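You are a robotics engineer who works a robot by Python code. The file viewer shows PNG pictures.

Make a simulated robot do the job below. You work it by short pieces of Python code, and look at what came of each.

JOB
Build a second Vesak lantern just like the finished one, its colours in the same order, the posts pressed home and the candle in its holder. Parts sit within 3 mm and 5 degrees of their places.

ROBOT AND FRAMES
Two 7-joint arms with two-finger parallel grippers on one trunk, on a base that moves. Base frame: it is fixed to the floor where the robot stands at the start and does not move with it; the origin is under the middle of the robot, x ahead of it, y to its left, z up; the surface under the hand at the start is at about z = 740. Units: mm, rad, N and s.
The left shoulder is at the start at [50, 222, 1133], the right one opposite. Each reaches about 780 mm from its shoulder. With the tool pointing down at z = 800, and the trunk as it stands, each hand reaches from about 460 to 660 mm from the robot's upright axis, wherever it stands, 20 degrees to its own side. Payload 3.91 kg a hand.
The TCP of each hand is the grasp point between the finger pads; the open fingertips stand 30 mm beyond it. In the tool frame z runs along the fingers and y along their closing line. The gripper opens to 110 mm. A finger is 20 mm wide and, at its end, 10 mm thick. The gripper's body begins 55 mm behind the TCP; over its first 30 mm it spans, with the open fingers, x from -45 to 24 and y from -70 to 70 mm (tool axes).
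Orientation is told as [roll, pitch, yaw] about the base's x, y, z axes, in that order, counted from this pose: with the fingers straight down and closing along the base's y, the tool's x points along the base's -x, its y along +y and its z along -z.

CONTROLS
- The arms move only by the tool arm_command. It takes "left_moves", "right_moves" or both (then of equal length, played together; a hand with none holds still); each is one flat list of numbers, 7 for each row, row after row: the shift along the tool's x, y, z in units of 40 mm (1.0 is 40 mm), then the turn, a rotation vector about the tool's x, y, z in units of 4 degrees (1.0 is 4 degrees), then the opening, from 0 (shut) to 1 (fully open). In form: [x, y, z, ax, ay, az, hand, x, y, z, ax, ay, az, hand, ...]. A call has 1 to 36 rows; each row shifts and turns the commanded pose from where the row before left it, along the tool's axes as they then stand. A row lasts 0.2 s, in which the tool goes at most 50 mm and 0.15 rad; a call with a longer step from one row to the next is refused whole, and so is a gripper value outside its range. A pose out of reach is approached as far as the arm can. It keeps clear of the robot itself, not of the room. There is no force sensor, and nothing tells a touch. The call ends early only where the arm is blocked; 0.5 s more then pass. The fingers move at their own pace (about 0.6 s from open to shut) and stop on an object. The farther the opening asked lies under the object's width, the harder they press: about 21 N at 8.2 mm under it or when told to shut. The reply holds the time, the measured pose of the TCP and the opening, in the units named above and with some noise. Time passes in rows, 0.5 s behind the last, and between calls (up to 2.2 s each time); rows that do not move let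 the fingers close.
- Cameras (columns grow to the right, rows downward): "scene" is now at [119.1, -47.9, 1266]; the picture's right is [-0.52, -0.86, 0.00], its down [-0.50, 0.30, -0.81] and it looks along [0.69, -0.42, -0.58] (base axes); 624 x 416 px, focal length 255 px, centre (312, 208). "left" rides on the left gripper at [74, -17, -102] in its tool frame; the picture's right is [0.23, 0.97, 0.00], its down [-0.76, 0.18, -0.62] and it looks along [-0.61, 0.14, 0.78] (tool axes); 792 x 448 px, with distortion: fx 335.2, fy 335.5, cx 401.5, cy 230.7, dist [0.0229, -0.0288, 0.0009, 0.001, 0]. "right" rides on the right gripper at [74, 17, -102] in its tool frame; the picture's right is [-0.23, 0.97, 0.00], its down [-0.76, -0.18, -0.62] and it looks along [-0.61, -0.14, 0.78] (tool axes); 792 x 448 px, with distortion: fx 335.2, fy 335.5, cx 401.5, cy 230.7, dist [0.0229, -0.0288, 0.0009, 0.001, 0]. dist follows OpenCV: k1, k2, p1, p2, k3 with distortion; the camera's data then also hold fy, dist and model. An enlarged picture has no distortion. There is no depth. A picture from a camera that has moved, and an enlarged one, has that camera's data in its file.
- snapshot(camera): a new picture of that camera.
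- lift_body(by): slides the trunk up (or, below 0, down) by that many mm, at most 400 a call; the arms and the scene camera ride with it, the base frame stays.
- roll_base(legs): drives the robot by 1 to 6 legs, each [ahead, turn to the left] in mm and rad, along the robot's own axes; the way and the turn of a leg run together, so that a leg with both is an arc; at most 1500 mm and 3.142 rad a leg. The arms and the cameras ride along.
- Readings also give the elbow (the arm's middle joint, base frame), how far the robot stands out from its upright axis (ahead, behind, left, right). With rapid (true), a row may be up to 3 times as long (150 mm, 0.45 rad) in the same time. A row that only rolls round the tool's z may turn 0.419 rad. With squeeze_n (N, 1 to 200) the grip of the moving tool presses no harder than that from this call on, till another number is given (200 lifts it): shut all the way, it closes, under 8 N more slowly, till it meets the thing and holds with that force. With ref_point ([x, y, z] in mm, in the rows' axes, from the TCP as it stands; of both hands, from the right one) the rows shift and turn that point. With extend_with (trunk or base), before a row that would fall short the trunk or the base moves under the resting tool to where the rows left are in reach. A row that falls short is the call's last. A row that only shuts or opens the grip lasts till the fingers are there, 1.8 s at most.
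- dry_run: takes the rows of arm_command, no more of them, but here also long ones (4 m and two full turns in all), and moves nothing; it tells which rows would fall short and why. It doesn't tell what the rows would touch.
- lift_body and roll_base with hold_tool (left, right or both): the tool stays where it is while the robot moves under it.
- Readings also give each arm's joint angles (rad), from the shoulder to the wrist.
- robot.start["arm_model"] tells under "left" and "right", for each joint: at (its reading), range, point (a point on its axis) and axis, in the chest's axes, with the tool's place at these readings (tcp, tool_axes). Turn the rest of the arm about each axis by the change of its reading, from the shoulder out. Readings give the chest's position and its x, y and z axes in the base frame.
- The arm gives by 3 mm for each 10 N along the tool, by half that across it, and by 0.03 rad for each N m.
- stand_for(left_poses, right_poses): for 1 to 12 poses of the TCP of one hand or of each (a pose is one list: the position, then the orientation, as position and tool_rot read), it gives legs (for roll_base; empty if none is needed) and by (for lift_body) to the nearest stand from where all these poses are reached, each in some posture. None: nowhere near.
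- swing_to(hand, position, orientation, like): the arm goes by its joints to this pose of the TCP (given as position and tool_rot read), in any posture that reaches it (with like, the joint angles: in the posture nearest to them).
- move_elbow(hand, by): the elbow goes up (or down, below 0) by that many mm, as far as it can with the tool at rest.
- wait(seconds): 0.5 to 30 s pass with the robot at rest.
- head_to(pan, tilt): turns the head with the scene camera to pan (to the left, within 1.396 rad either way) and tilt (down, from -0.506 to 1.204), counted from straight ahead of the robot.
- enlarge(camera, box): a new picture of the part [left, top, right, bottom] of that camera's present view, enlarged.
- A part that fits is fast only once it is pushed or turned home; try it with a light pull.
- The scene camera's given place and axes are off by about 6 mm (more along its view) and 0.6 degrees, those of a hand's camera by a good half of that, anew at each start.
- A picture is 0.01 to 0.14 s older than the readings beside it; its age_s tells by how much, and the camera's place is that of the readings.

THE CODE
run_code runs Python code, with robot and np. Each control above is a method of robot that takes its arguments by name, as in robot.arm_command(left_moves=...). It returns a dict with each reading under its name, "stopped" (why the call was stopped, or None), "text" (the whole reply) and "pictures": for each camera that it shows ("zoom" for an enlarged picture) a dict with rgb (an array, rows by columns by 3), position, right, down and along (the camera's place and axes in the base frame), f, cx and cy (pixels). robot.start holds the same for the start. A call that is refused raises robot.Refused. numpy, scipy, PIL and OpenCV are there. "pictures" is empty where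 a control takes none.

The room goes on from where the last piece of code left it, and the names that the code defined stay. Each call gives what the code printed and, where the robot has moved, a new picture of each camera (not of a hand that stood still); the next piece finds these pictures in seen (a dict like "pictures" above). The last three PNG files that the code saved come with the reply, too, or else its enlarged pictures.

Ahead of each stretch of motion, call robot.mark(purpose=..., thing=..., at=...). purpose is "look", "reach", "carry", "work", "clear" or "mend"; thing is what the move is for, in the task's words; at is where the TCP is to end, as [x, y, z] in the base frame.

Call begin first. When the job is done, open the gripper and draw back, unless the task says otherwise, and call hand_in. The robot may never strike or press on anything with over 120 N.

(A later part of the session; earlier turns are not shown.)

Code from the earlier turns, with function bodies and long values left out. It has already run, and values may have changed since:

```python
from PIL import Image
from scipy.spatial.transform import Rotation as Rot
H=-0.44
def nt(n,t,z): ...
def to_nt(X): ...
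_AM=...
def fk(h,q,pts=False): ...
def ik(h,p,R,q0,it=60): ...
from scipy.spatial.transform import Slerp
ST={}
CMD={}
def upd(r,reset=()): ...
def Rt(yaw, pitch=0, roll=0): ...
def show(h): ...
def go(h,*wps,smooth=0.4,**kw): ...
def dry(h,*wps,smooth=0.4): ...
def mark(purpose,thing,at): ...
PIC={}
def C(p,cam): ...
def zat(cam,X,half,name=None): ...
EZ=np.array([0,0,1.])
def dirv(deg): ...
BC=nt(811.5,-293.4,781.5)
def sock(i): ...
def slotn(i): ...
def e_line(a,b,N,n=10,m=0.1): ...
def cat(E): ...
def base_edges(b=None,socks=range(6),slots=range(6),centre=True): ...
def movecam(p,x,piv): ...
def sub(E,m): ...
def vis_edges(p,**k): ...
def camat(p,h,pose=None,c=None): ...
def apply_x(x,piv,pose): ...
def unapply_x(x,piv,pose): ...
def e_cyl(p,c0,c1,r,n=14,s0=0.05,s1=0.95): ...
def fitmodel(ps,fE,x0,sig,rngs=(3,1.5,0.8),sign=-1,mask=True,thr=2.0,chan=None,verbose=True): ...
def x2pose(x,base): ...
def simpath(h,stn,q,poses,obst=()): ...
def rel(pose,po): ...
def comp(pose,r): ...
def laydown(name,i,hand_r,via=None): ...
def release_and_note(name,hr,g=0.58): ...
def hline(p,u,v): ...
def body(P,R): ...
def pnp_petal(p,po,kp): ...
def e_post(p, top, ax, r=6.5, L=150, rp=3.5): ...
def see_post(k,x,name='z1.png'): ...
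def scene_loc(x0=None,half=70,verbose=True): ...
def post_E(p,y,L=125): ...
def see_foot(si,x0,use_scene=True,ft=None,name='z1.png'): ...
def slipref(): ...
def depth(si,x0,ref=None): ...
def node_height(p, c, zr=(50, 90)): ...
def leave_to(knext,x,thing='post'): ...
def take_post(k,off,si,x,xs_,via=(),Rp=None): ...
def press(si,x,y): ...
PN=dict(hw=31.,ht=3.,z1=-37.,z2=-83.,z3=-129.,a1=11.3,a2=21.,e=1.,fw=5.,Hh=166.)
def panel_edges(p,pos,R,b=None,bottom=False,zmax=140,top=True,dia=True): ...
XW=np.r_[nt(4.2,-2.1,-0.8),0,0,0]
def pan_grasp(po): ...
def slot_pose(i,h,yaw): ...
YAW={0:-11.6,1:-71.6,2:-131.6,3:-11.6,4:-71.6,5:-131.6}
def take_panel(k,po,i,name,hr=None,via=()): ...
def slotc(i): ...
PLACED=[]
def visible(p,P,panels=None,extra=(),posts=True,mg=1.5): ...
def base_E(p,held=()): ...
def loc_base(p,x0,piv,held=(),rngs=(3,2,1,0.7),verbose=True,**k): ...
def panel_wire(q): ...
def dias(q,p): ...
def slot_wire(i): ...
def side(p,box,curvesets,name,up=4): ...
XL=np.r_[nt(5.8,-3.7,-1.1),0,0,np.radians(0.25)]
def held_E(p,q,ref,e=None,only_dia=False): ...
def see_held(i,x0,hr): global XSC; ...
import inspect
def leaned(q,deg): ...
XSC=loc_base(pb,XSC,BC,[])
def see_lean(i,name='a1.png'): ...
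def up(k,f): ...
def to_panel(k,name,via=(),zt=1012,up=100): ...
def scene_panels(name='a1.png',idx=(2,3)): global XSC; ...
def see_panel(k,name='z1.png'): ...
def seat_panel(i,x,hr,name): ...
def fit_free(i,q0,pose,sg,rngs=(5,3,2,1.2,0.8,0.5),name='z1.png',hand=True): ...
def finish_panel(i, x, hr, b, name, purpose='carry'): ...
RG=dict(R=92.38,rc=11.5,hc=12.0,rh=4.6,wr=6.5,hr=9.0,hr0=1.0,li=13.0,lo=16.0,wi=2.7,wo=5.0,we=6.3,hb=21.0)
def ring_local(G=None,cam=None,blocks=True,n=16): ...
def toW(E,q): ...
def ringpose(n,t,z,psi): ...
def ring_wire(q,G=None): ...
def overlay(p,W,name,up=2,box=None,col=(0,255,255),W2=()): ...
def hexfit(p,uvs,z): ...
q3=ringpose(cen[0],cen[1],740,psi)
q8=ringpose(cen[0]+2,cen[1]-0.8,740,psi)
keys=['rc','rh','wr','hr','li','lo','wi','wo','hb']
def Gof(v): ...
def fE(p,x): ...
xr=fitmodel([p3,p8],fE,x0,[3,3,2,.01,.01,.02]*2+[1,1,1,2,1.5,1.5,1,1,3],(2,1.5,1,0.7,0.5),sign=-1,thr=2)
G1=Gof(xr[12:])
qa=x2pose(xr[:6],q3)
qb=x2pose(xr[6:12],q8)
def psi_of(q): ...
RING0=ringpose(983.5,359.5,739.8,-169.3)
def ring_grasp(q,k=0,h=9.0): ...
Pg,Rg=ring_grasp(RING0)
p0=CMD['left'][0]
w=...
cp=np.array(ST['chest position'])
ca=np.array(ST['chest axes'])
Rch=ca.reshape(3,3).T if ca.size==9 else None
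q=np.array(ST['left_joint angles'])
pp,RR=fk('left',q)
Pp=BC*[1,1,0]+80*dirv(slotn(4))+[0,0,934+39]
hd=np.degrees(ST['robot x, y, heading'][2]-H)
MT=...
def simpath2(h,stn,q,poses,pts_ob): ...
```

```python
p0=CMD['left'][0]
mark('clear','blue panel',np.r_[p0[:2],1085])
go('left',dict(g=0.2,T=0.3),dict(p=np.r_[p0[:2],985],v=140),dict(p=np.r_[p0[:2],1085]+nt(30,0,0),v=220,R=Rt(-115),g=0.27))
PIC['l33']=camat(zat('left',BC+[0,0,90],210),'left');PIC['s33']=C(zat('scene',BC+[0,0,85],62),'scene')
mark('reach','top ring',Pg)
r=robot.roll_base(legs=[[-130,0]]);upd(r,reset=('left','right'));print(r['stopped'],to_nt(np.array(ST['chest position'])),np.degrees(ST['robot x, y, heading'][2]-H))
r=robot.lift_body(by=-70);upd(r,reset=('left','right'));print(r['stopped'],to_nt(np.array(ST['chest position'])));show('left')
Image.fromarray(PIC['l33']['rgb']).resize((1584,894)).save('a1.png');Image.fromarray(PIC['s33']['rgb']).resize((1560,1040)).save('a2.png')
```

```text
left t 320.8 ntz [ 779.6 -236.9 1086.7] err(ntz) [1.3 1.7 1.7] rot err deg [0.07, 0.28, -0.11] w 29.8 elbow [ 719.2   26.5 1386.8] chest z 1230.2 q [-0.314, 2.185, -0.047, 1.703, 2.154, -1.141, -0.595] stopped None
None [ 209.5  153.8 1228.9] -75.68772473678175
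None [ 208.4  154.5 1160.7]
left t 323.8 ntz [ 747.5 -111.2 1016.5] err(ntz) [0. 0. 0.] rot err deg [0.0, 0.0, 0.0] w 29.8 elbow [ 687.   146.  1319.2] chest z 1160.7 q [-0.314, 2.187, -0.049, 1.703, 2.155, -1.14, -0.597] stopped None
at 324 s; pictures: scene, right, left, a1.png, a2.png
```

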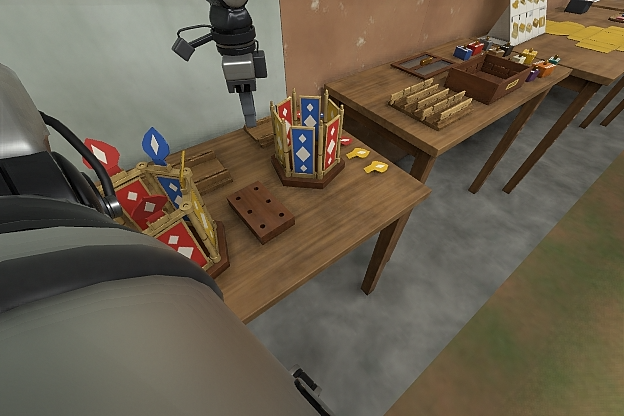

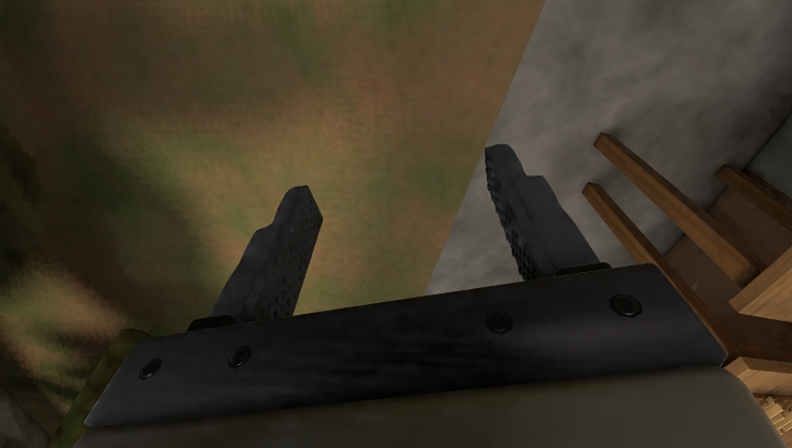

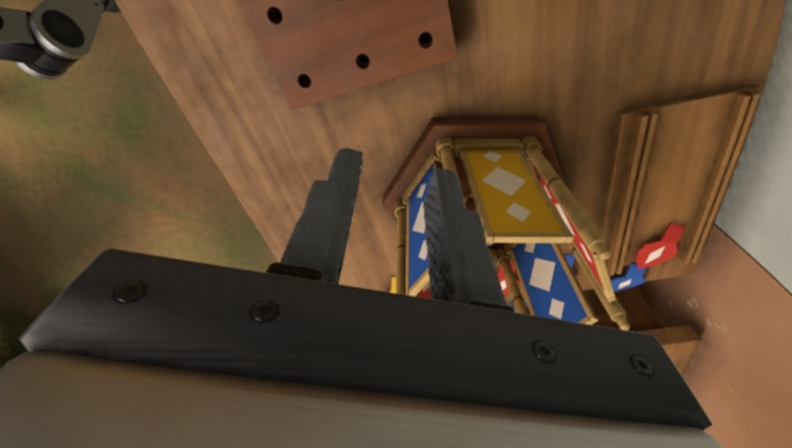

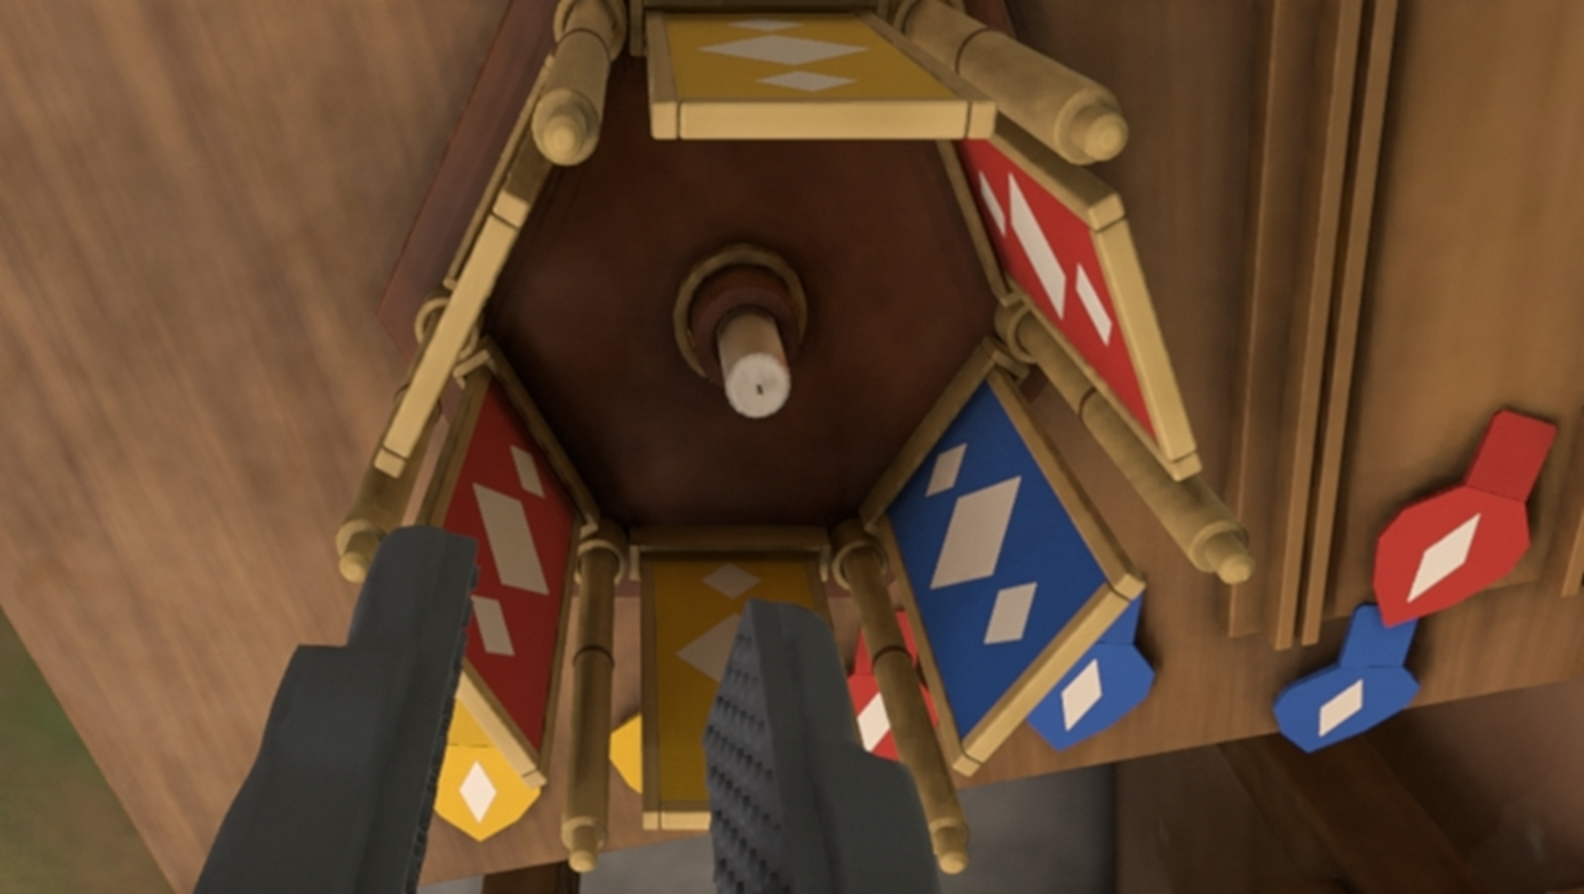

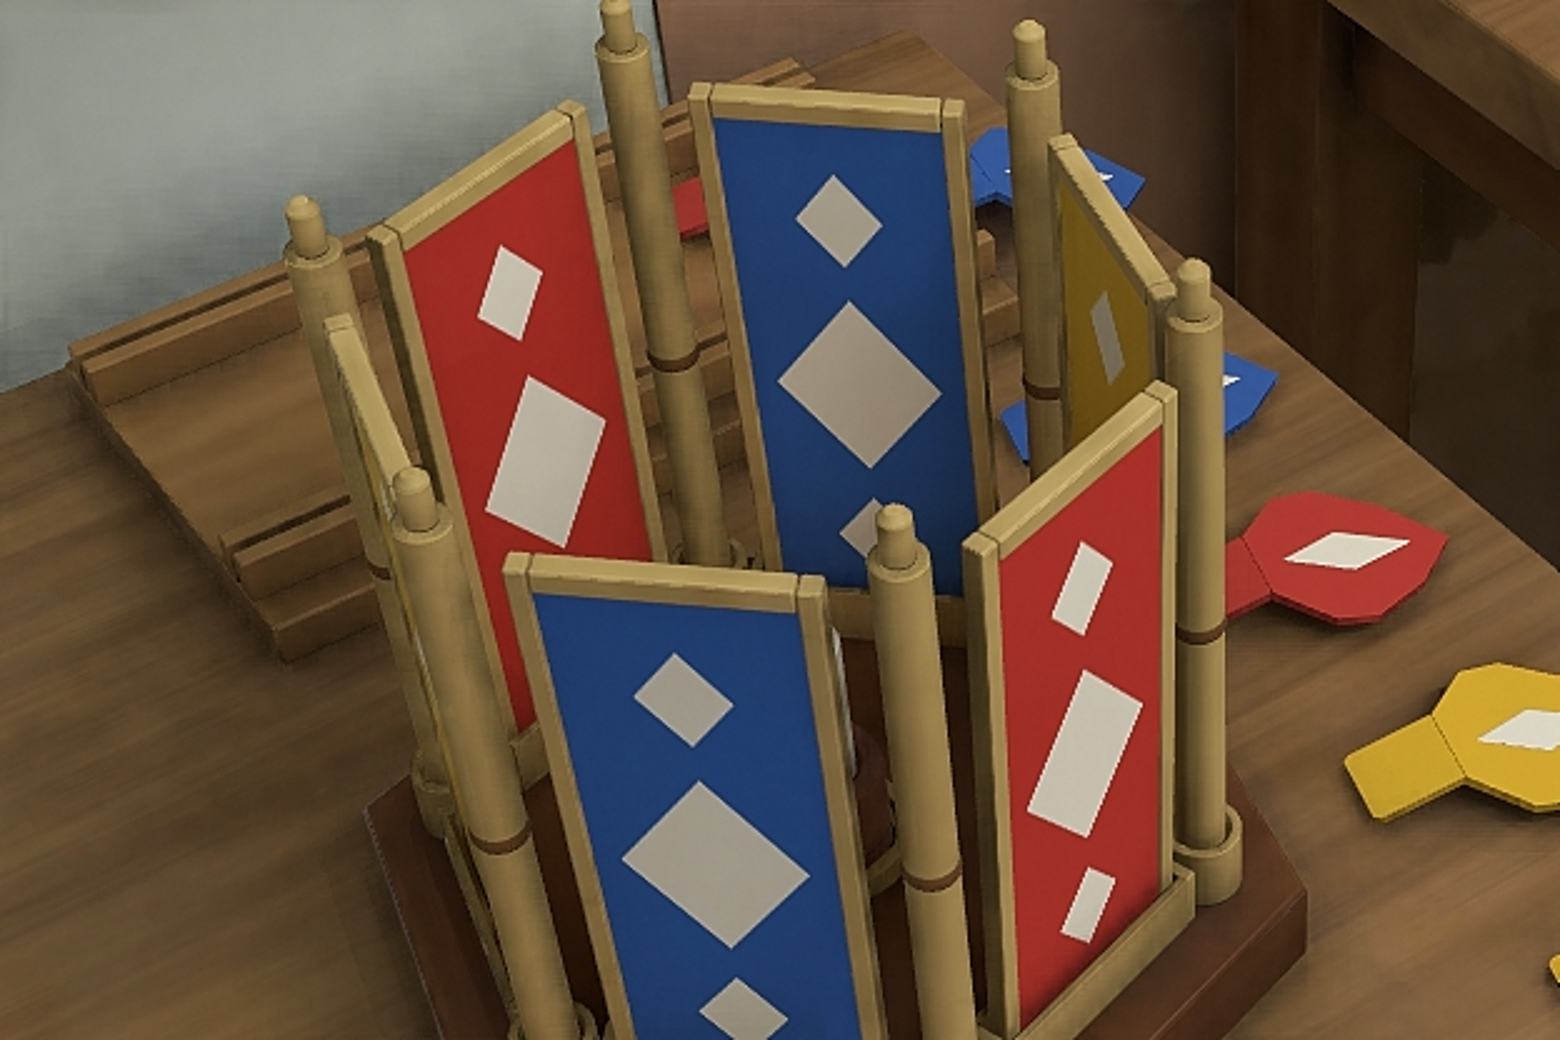

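```python
xl33=loc_base(PIC['l33'],XL,BC,[]);xs33=loc_base(PIC['s33'],XSC,BC,[])
pl=movecam(PIC['l33'],xl33,BC);ps=movecam(PIC['s33'],xs33,BC)
def pan_E(p,q,q0,others):
    ex,ey,ez=np.eye(3);hw=PN['hw'];cam=q0[1].T@(p['position']-q0[0]);sd=np.sign(cam[1]);loc=[]
    if abs(cam[1])>0.12*np.linalg.norm(cam):
      for zc,a,c in ((PN['z1'],PN['a1'],PN['b1']),(PN['z2'],PN['a2'],PN['b2']),(PN['z3'],PN['a1'],PN['b1'])):
        V=[np.array([a*np.cos(t),sd*PN['e'],zc+c*np.sin(t)]) for t in np.arange(5)*np.pi/2]
        for i in range(4):
            N=(V[i]+V[i+1])/2-[0,sd*PN['e'],zc];loc.append(e_line(V[i],V[i+1],N/np.linalg.norm(N),5,0.2))
    loc.append(e_line(np.array([-hw,-sd*2.5,-0.4]),np.array([hw,-sd*2.5,-0.4]),-sd*ey,10))
    L=cat(loc);W=L[0]@q0[1].T+q0[0];L=sub(L,visible(p,W,others))
    return toW(L,q)
def meas_panels(views,verbose=False):
    out={}
    for i in range(6):
        q0=slot_pose(i,-16,YAW[i]);others=[slot_pose(j,-16,YAW[j]) for j in range(6) if j!=i];c0=(q0[0]-166*EZ,q0[1]);Rl=q0[1]
        def mk(y): c=x2pose(np.r_[Rl@y[:3],Rl@y[3:6]],c0);return c[0]+c[1][:,2]*166,c[1]
        V=[v for v in views if len(pan_E(v,q0,q0,others)[0])>6]
        y=fitmodel(V,lambda p,y:pan_E(p,mk(y),q0,others),np.zeros(6),[1,.4,1.5,.02,.003,.005],(3,2,1.2,0.7),sign=-1,chan=[.33,.33,.33],thr=3,verbose=verbose)
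        q=mk(y);mid=rel(q0,q)[0]-rel(q0,q)[1][:,2]*83+[0,0,83]
        print('slot',i,'middle off (along, across, up)',mid.round(1).tolist(),'lean deg',np.degrees(y[3:6]).round(2).tolist());out[i]=q
    return out
PQ=meas_panels([pl,ps],True)
overlay(pl,[w for q in PQ.values() for w in panel_wire(q)[:1]],'a1.png',2);
```

```text
locate n 197 inl 144 med 0.174 shift [4.01, -2.03, 1.31] rot [0.3, 0.4, 0.22]
locate n 120 inl 88 med 0.085 shift [5.58, -1.86, -1.83] rot [0.02, 0.11, 0.31]
fit n 78 inl 64 med 0.074
slot 0 middle off (along, across, up) [-0.4, 0.0, 0.9] lean deg [-0.16, -0.03, -0.05]
fit n 110 inl 104 med 0.064
slot 1 middle off (along, across, up) [-0.3, -0.1, -0.8] lean deg [0.14, -0.08, 0.06]
fit n 124 inl 110 med 0.103
slot 2 middle off (along, across, up) [-0.6, 2.1, -0.8] lean deg [-1.77, 0.01, -0.13]
fit n 58 inl 56 med 0.066
slot 3 middle off (along, across, up) [0.5, 0.1, -0.2] lean deg [0.06, 0.05, 0.14]
fit n 130 inl 123 med 0.08
slot 4 middle off (along, across, up) [-0.3, 2.2, -0.4] lean deg [-1.75, -0.01, -0.11]
fit n 73 inl 72 med 0.046
slot 5 middle off (along, across, up) [-0.2, 0.3, -1.3] lean deg [-0.74, 0.02, -0.12]
at 324 s; pictures: a1.png
```

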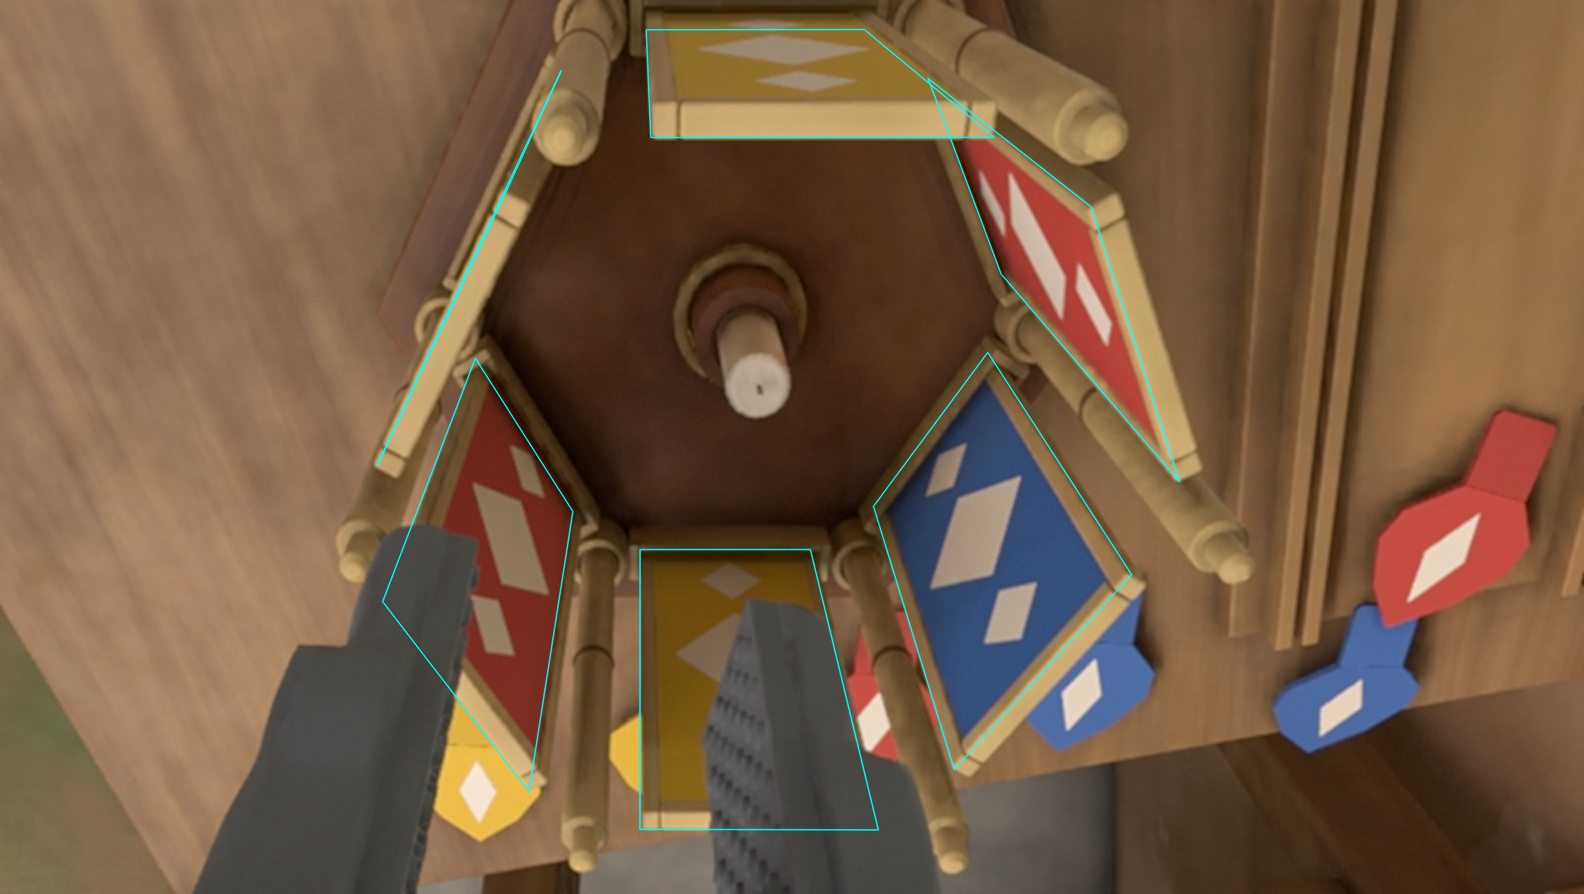

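```python
Pg,Rg=unapply_x(XW,BC,ring_grasp(RING0))
w=[dict(p=nt(890,-10,1030)),dict(p=nt(900,280,1015),R=Rg),dict(p=np.r_[Pg[:2],940]),dict(p=Pg+[0,0,45],v=150)]
d=dry('left',*w,dict(p=Pg))
if 'every row' in d['text']:
    mark('reach','top ring',Pg)
    go('left',*w)
    pz=zat('left',RING0[0]+[0,0,10],290);PIC['l34']=pz
    p=camat(pz,'left',apply_x(XW,BC,CMD['left']))
    overlay(p,ring_wire(RING0),'a1.png',2)
```

```text
dry 22 every row is in reach
left t 328.4 ntz [899.8 346.6 823.4] err(ntz) [-0.9 -0.2 -1.2] rot err deg [-0.2, -0.16, 0.17] w 29.8 elbow [ 679.3  326.  1197.4] chest z 1158.3 q [1.091, 2.005, -2.215, 1.096, 2.47, -0.817, -1.419] stopped None
at 328 s; pictures: scene, left, a1.png
```

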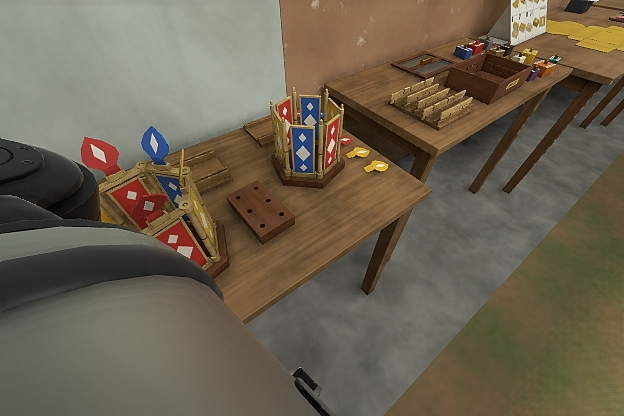

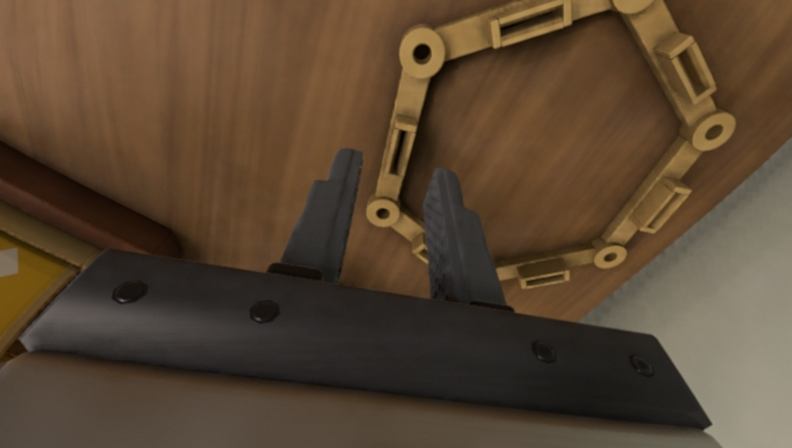

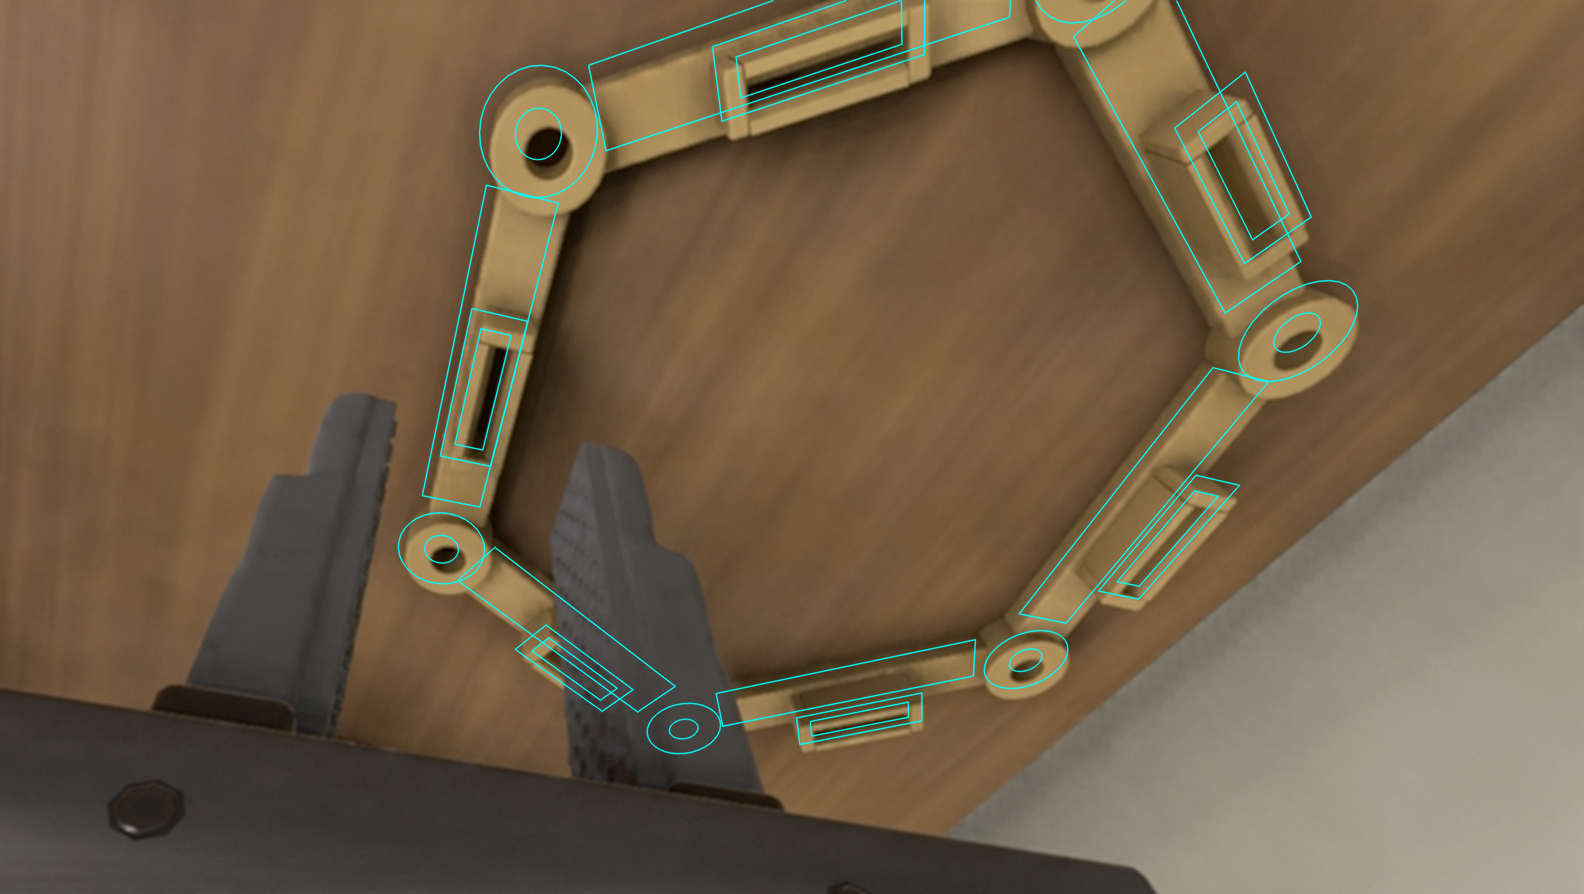

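```python
def fit_ring(views,q0,sg=(4,4,3,.01,.01,.02),rngs=(4,3,2,1,0.6),dims=False,masks=None,piv=None,G=None):
    if isinstance(views,dict):views=[views]
    G0=G or RG
    def fE(p,x):
        G=dict(G0)
        if dims:G.update(zip(keys,x[6:]))
        E=toW(ring_local(G),x2pose(x[:6],q0))
        return E if masks is None else sub(E,masks[[id(v) for v in views].index(id(p))])
    x0=np.r_[np.zeros(6),[G0[k] for k in keys]] if dims else np.zeros(6)
    s=list(sg)+([.3,.3,.3,1,.5,.5,.5,.5,1] if dims else [])
    x=fitmodel(views,fE,x0,s,rngs,sign=-1,thr=2.5)
    if dims: print({k:round(float(v),2) for k,v in zip(keys,x[6:])})
    return x2pose(x[:6],q0),x
p=camat(PIC['l34'],'left');q0=unapply_x(XW,BC,RING0);q0=(q0[0]+nt(1,-3,0),q0[1])
qr,xq=fit_ring(p,q0)
qr,xq=fit_ring(p,qr,rngs=(1,0.7,0.5),dims=True)
print(to_nt(qr[0]),psi_of(qr),np.degrees(to_nt(qr[1][:,2]))[:2].round(2).tolist())
G2=dict(RG);G2.update(zip(keys,xq[6:]))
overlay(p,ring_wire(qr,G2),'a1.png',2);
```

```text
fit n 378 inl 331 med 0.075
fit n 379 inl 368 med 0.068
{'rc': 10.5, 'rh': 4.22, 'wr': 7.02, 'hr': 7.55, 'li': 12.78, 'lo': 16.1, 'wi': 3.2, 'wo': 5.41, 'hb': 21.03}
[982.2 359.3 741.1] -169.4602399595935 [-0.05, -0.07]
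at 328 s; pictures: a1.png
```

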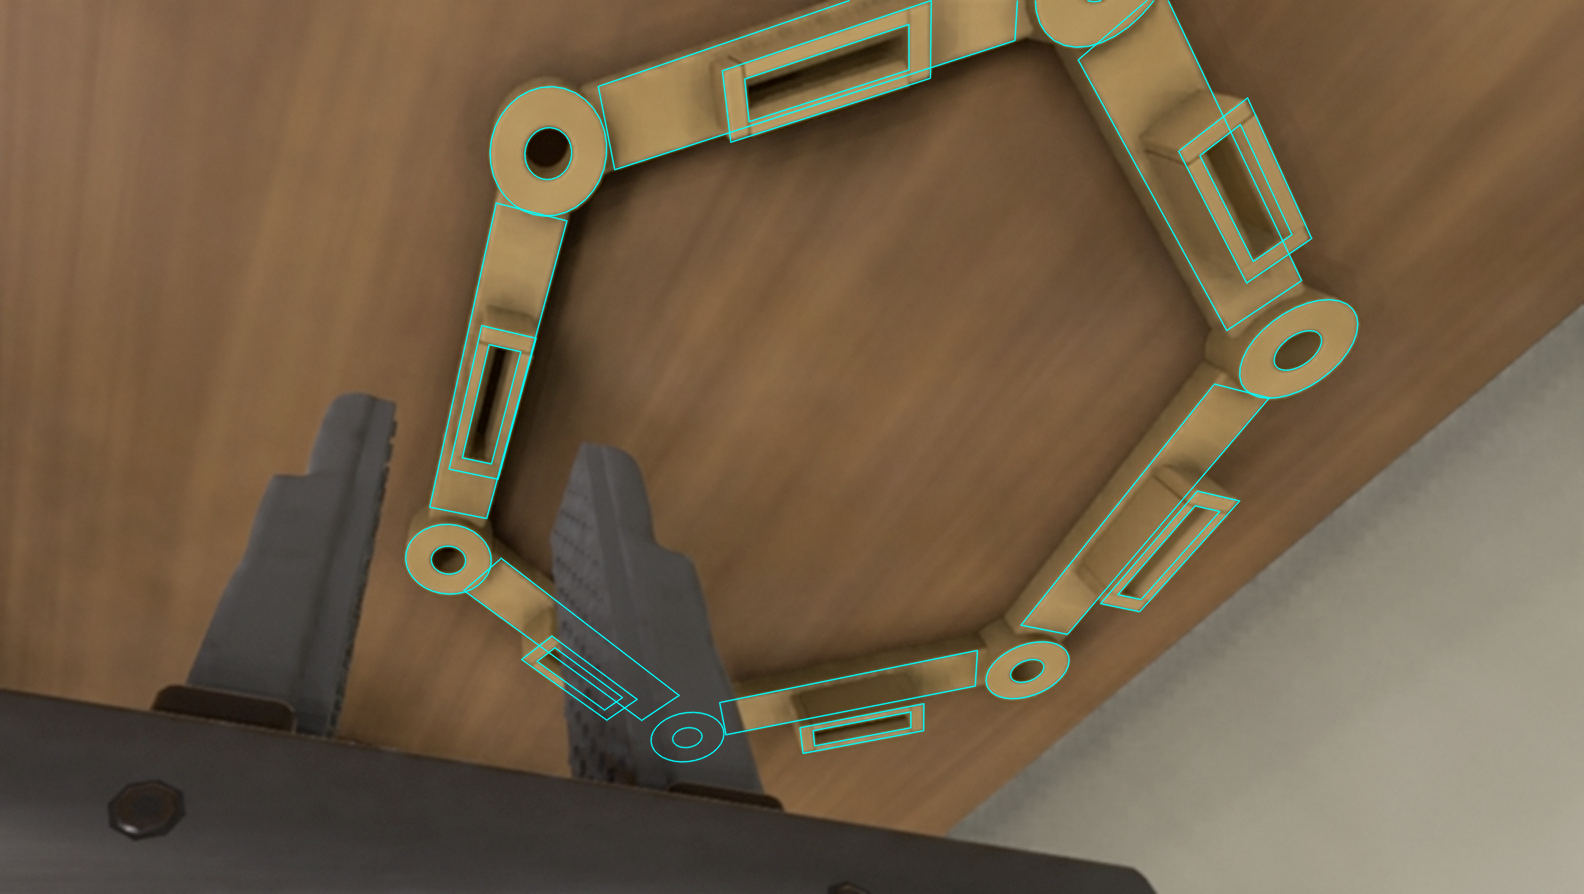

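```python
RG.update({k:float(v) for k,v in G2.items()})
qr=(qr[0],Rot.from_euler('z',H+np.radians(psi_of(qr))).as_matrix())
Pg,Rg=ring_grasp(qr,0,9.0)
mark('reach','top ring',Pg)
go('left',dict(p=Pg+[0,0,22],R=Rg,v=70,g=0.22),dict(p=Pg,v=45),smooth=0.3)
HRR=rel(CMD['left'],qr)
def see_ring_hand(hr,name='a1.png',sg=(2,1,2,.03,.02,.02)):
    q0=comp(CMD['left'],hr)
    pz=zat('left',q0[0]+[0,0,10],330);p=camat(pz,'left')
    q,_=fit_ring(p,q0,sg=sg,rngs=(5,3,2,1,0.6))
    h2=rel(CMD['left'],q);overlay(p,ring_wire(q),name,2)
    blk=h2[0]+h2[1]@[80,0,15]
    print('block in tool',blk.round(2).tolist(),'turn vs nominal (tool axes, deg)',np.degrees(Rot.from_matrix(h2[1]@HRR[1].T).as_rotvec()).round(2).tolist())
    return h2
h1=see_ring_hand(HRR)
```

```text
left t 330.2 ntz [903.1 344.4 779.6] err(ntz) [-0.4 -0.3 -0.5] rot err deg [-0.32, -0.18, -0.18] w 24.6 elbow [ 681.4  324.3 1152.8] chest z 1159.8 q [1.464, 1.955, -2.51, 0.962, 2.379, -0.817, -1.414] stopped None
fit n 307 inl 285 med 0.089
block in tool [0.63, -0.39, 24.25] turn vs nominal (tool axes, deg) [-0.08, 0.08, -0.17]
at 330 s; pictures: scene, left, a1.png
```

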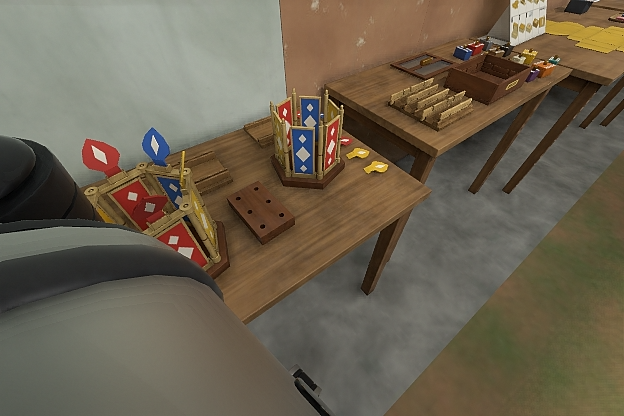

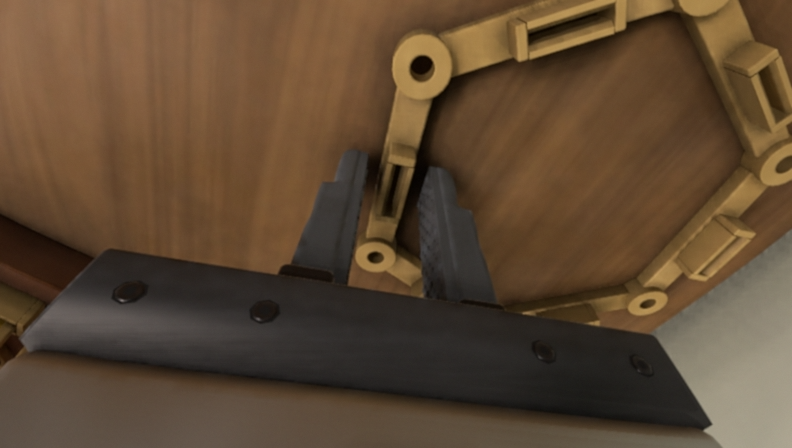

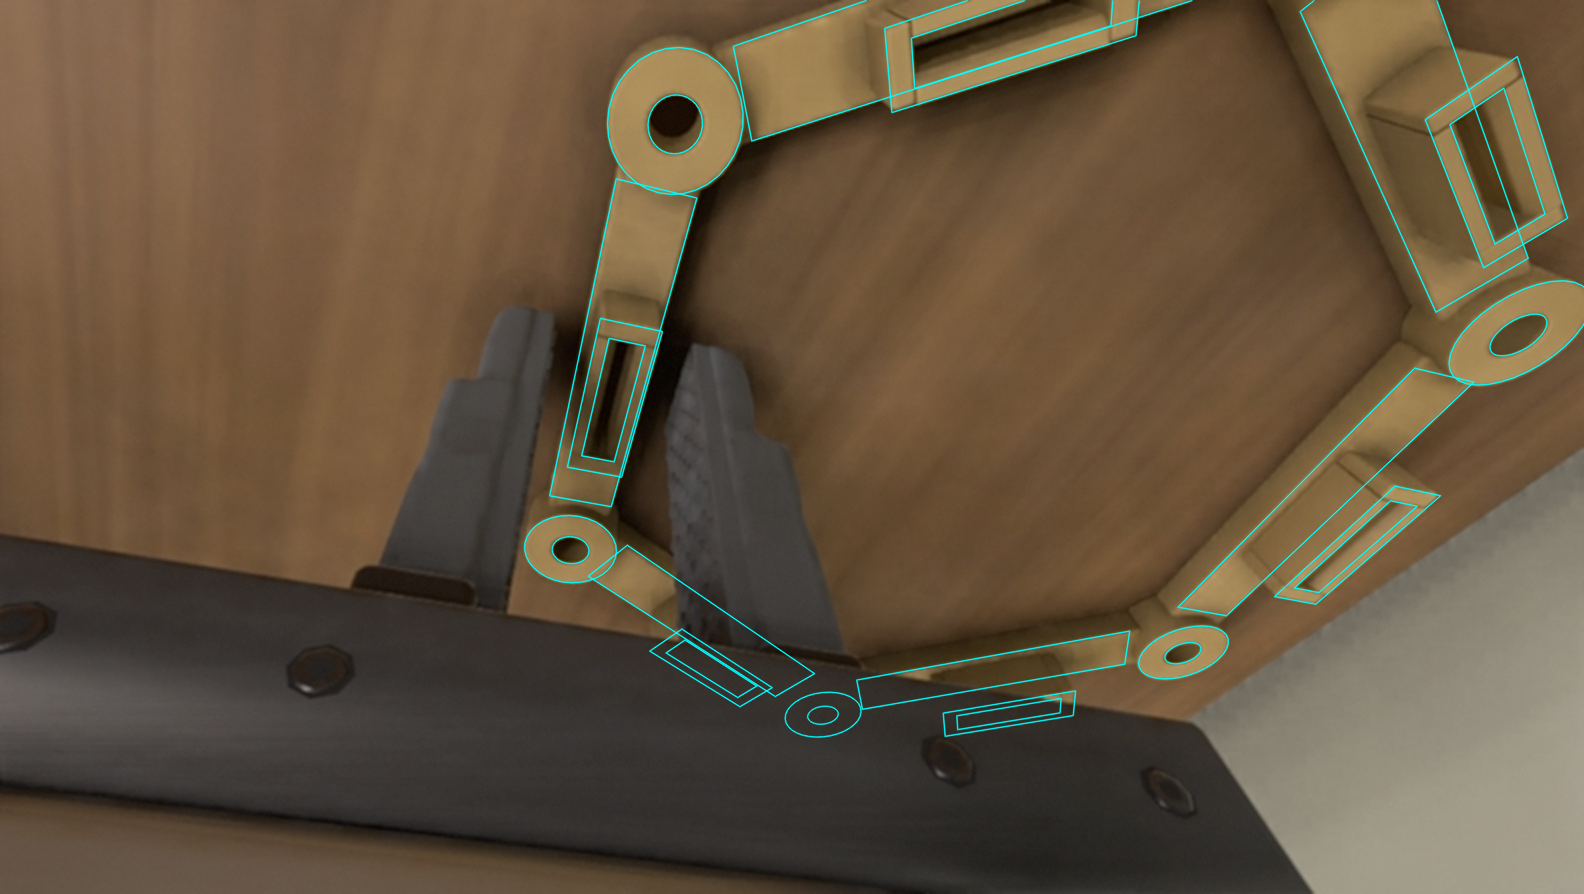

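```python
go('left',dict(g=0,T=0.1),smooth=0)
Pp=BC*[1,1,0]+80*dirv(slotn(4))+[0,0,934+39]
mark('carry','top ring',Pp)
go('left',dict(p=Pg+[0,0,25],v=50),smooth=0.2)
h1=see_ring_hand(h1)
```

```text
left t 330.8 ntz [902.9 344.6 779.4] err(ntz) [-0.6 -0.  -0.7] rot err deg [-0.34, -0.06, -0.18] w 9.6 elbow [ 681.4  324.3 1152.8] chest z 1159.8 q [1.466, 1.955, -2.51, 0.962, 2.379, -0.819, -1.414] stopped None
left t 332.0 ntz [903.9 344.1 805. ] err(ntz) [ 0.4 -0.6 -0.1] rot err deg [-0.34, -0.06, -0.18] w 9.6 elbow [ 677.2  335.  1175.2] chest z 1159.8 q [1.325, 1.998, -2.334, 1.028, 2.334, -0.852, -1.379] stopped None
fit n 225 inl 206 med 0.105
block in tool [0.51, -0.34, 24.03] turn vs nominal (tool axes, deg) [-0.08, 0.08, -0.13]
at 332 s; pictures: scene, left, a1.png
```

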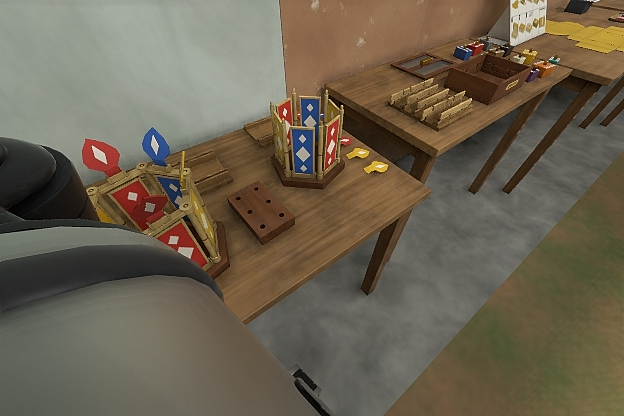

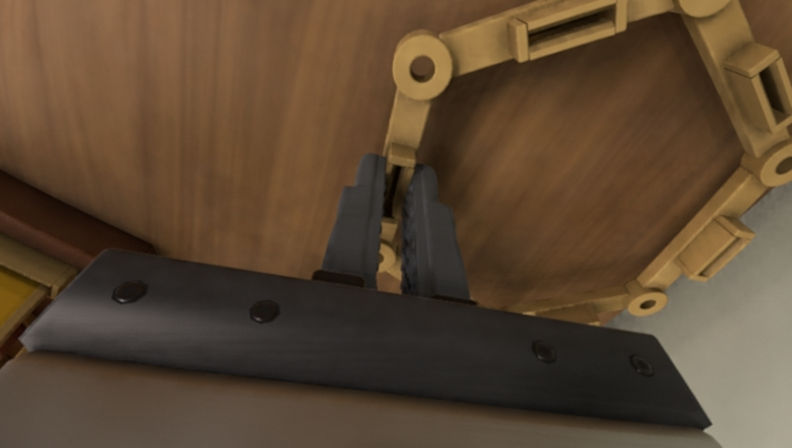

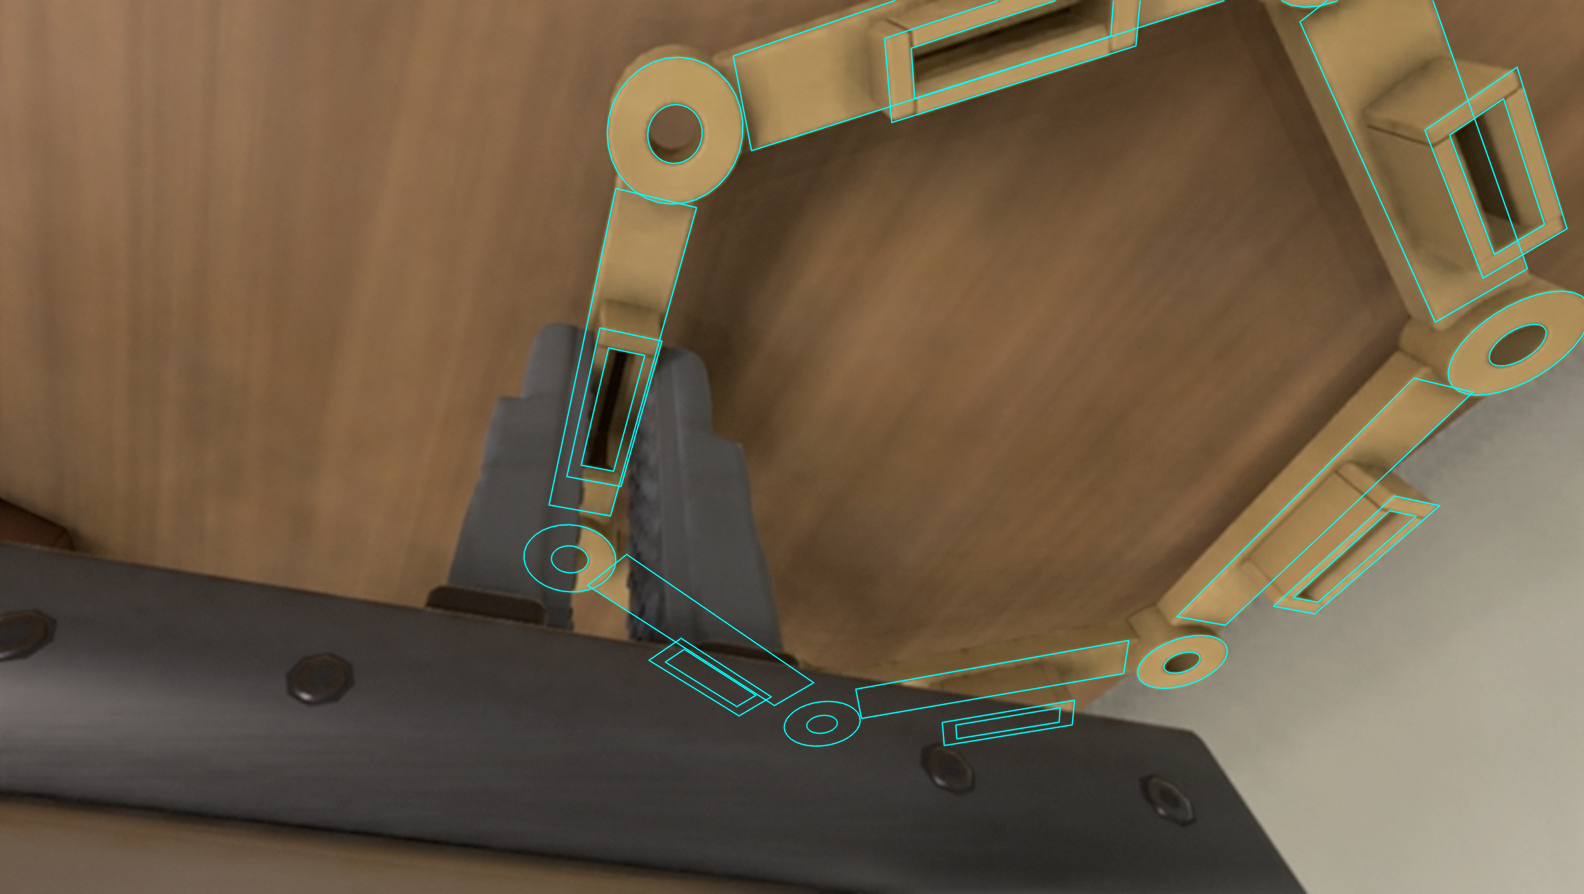

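```python
w=[dict(p=np.r_[Pg[:2],900],v=160),dict(p=nt(895,290,1015),v=180)]
d=dry('left',*w)
if 'every row' in d['text']:
    go('left',*w)
    r=robot.roll_base(legs=[[130,0]]);upd(r,reset=('left','right'));print(r['stopped'],to_nt(np.array(ST['chest position'])),np.degrees(ST['robot x, y, heading'][2]-H));show('left')
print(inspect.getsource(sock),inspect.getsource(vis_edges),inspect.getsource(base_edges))
```

```text
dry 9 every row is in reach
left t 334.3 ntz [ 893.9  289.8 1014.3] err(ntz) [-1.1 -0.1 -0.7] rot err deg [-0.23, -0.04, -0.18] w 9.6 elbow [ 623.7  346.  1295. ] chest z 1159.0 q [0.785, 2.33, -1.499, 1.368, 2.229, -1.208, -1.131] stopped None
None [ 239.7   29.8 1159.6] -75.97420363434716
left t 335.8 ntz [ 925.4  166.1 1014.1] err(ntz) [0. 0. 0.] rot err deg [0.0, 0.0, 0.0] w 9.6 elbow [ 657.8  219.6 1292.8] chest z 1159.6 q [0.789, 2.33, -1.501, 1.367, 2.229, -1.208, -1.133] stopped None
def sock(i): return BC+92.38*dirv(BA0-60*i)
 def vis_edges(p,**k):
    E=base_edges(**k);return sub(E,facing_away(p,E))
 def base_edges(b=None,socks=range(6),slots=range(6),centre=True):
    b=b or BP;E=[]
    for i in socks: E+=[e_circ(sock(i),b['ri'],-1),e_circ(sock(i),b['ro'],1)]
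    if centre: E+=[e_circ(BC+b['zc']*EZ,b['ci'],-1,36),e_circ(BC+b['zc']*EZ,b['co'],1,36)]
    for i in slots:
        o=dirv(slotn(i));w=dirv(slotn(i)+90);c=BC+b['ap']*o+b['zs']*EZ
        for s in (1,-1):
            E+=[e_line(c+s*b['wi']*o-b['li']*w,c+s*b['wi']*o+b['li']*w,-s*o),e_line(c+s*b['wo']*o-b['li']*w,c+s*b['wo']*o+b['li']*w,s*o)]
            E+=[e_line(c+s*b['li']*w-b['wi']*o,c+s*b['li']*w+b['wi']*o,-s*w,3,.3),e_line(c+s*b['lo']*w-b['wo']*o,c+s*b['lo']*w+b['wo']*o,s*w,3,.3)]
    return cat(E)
at 336 s; pictures: scene, right, left
```

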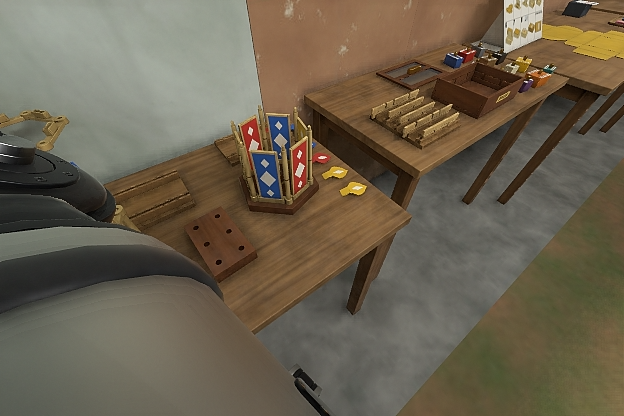

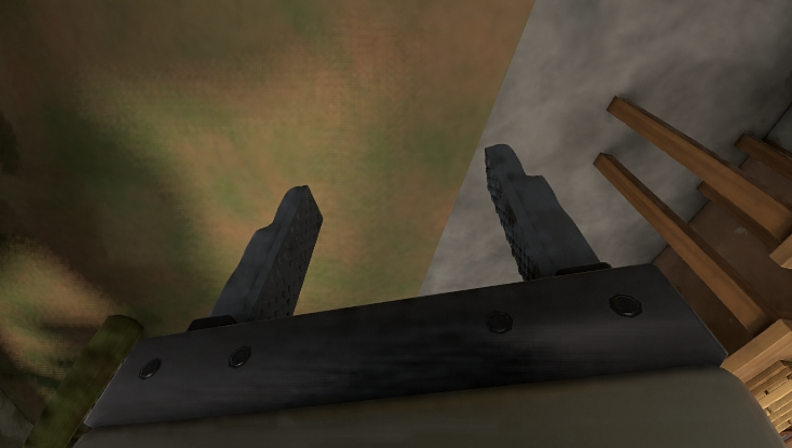

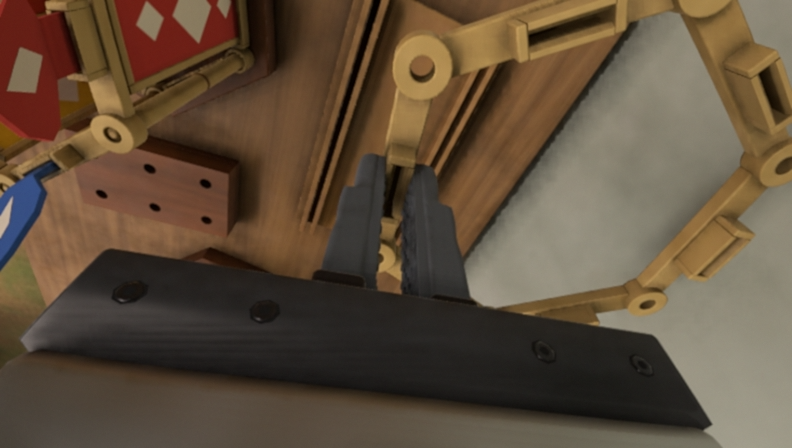

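```python
PLACED[:]=[PQ[i] for i in range(6)]
pb=C(zat('scene',BC+[0,0,85],66),'scene');PIC['s35']=pb
XSC=loc_base(pb,XSC,BC,[],rngs=(5,3,2,1,0.7))
ps2=movecam(pb,XSC,BC)
def pin_E(p,c,c0=None,rp=3.5):
    E=[e_cyl(p,c+[0,0,2],c+[0,0,8.5],rp,6),e_cyl(p,c+[0,0,-30],c+[0,0,-2],6,8)]
    return cat(E)
def pin_wire(c):
    th=np.linspace(0,2*np.pi,24,endpoint=False);N=np.c_[np.cos(th),np.sin(th),0*th]
    return [c+6*N,c+3.5*N+[0,0,9.5],c+1.7*N+[0,0,12]]
PINS=[]
for i in range(6):
    c0=np.r_[sock(i)[:2],934.0]
    y=fitmodel([pl,ps,ps2],lambda p,y:pin_E(p,c0+[y[0],y[1],0]),np.zeros(2),[1.5,1.5],(1.5,1,0.6),sign=-1,thr=3)
    PINS.append(c0+[y[0],y[1],0]);print(i,to_nt(np.r_[y,0]))
PINS=np.array(PINS)
Wp=[w for c in PINS for w in pin_wire(c)]
overlay(pl,Wp,'a1.png',2);overlay(ps2,Wp,'a2.png',3,[60,0,560,260]);
```

```text
locate n 103 inl 79 med 0.083 shift [5.8, -1.76, -1.98] rot [-0.01, 0.04, 0.31]
fit n 51 inl 43 med 0.081
0 [1.  0.7 0. ]
fit n 47 inl 35 med 0.073
1 [-0.1  0.1  0. ]
fit n 46 inl 43 med 0.05
2 [-0.9  1.6  0. ]
fit n 19 inl 18 med 0.075
3 [-0.1 -0.   0. ]
fit n 43 inl 37 med 0.141
4 [ 0.2 -0.1  0. ]
fit n 38 inl 33 med 0.053
5 [-1.   0.5  0. ]
at 336 s; pictures: a1.png, a2.png
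```

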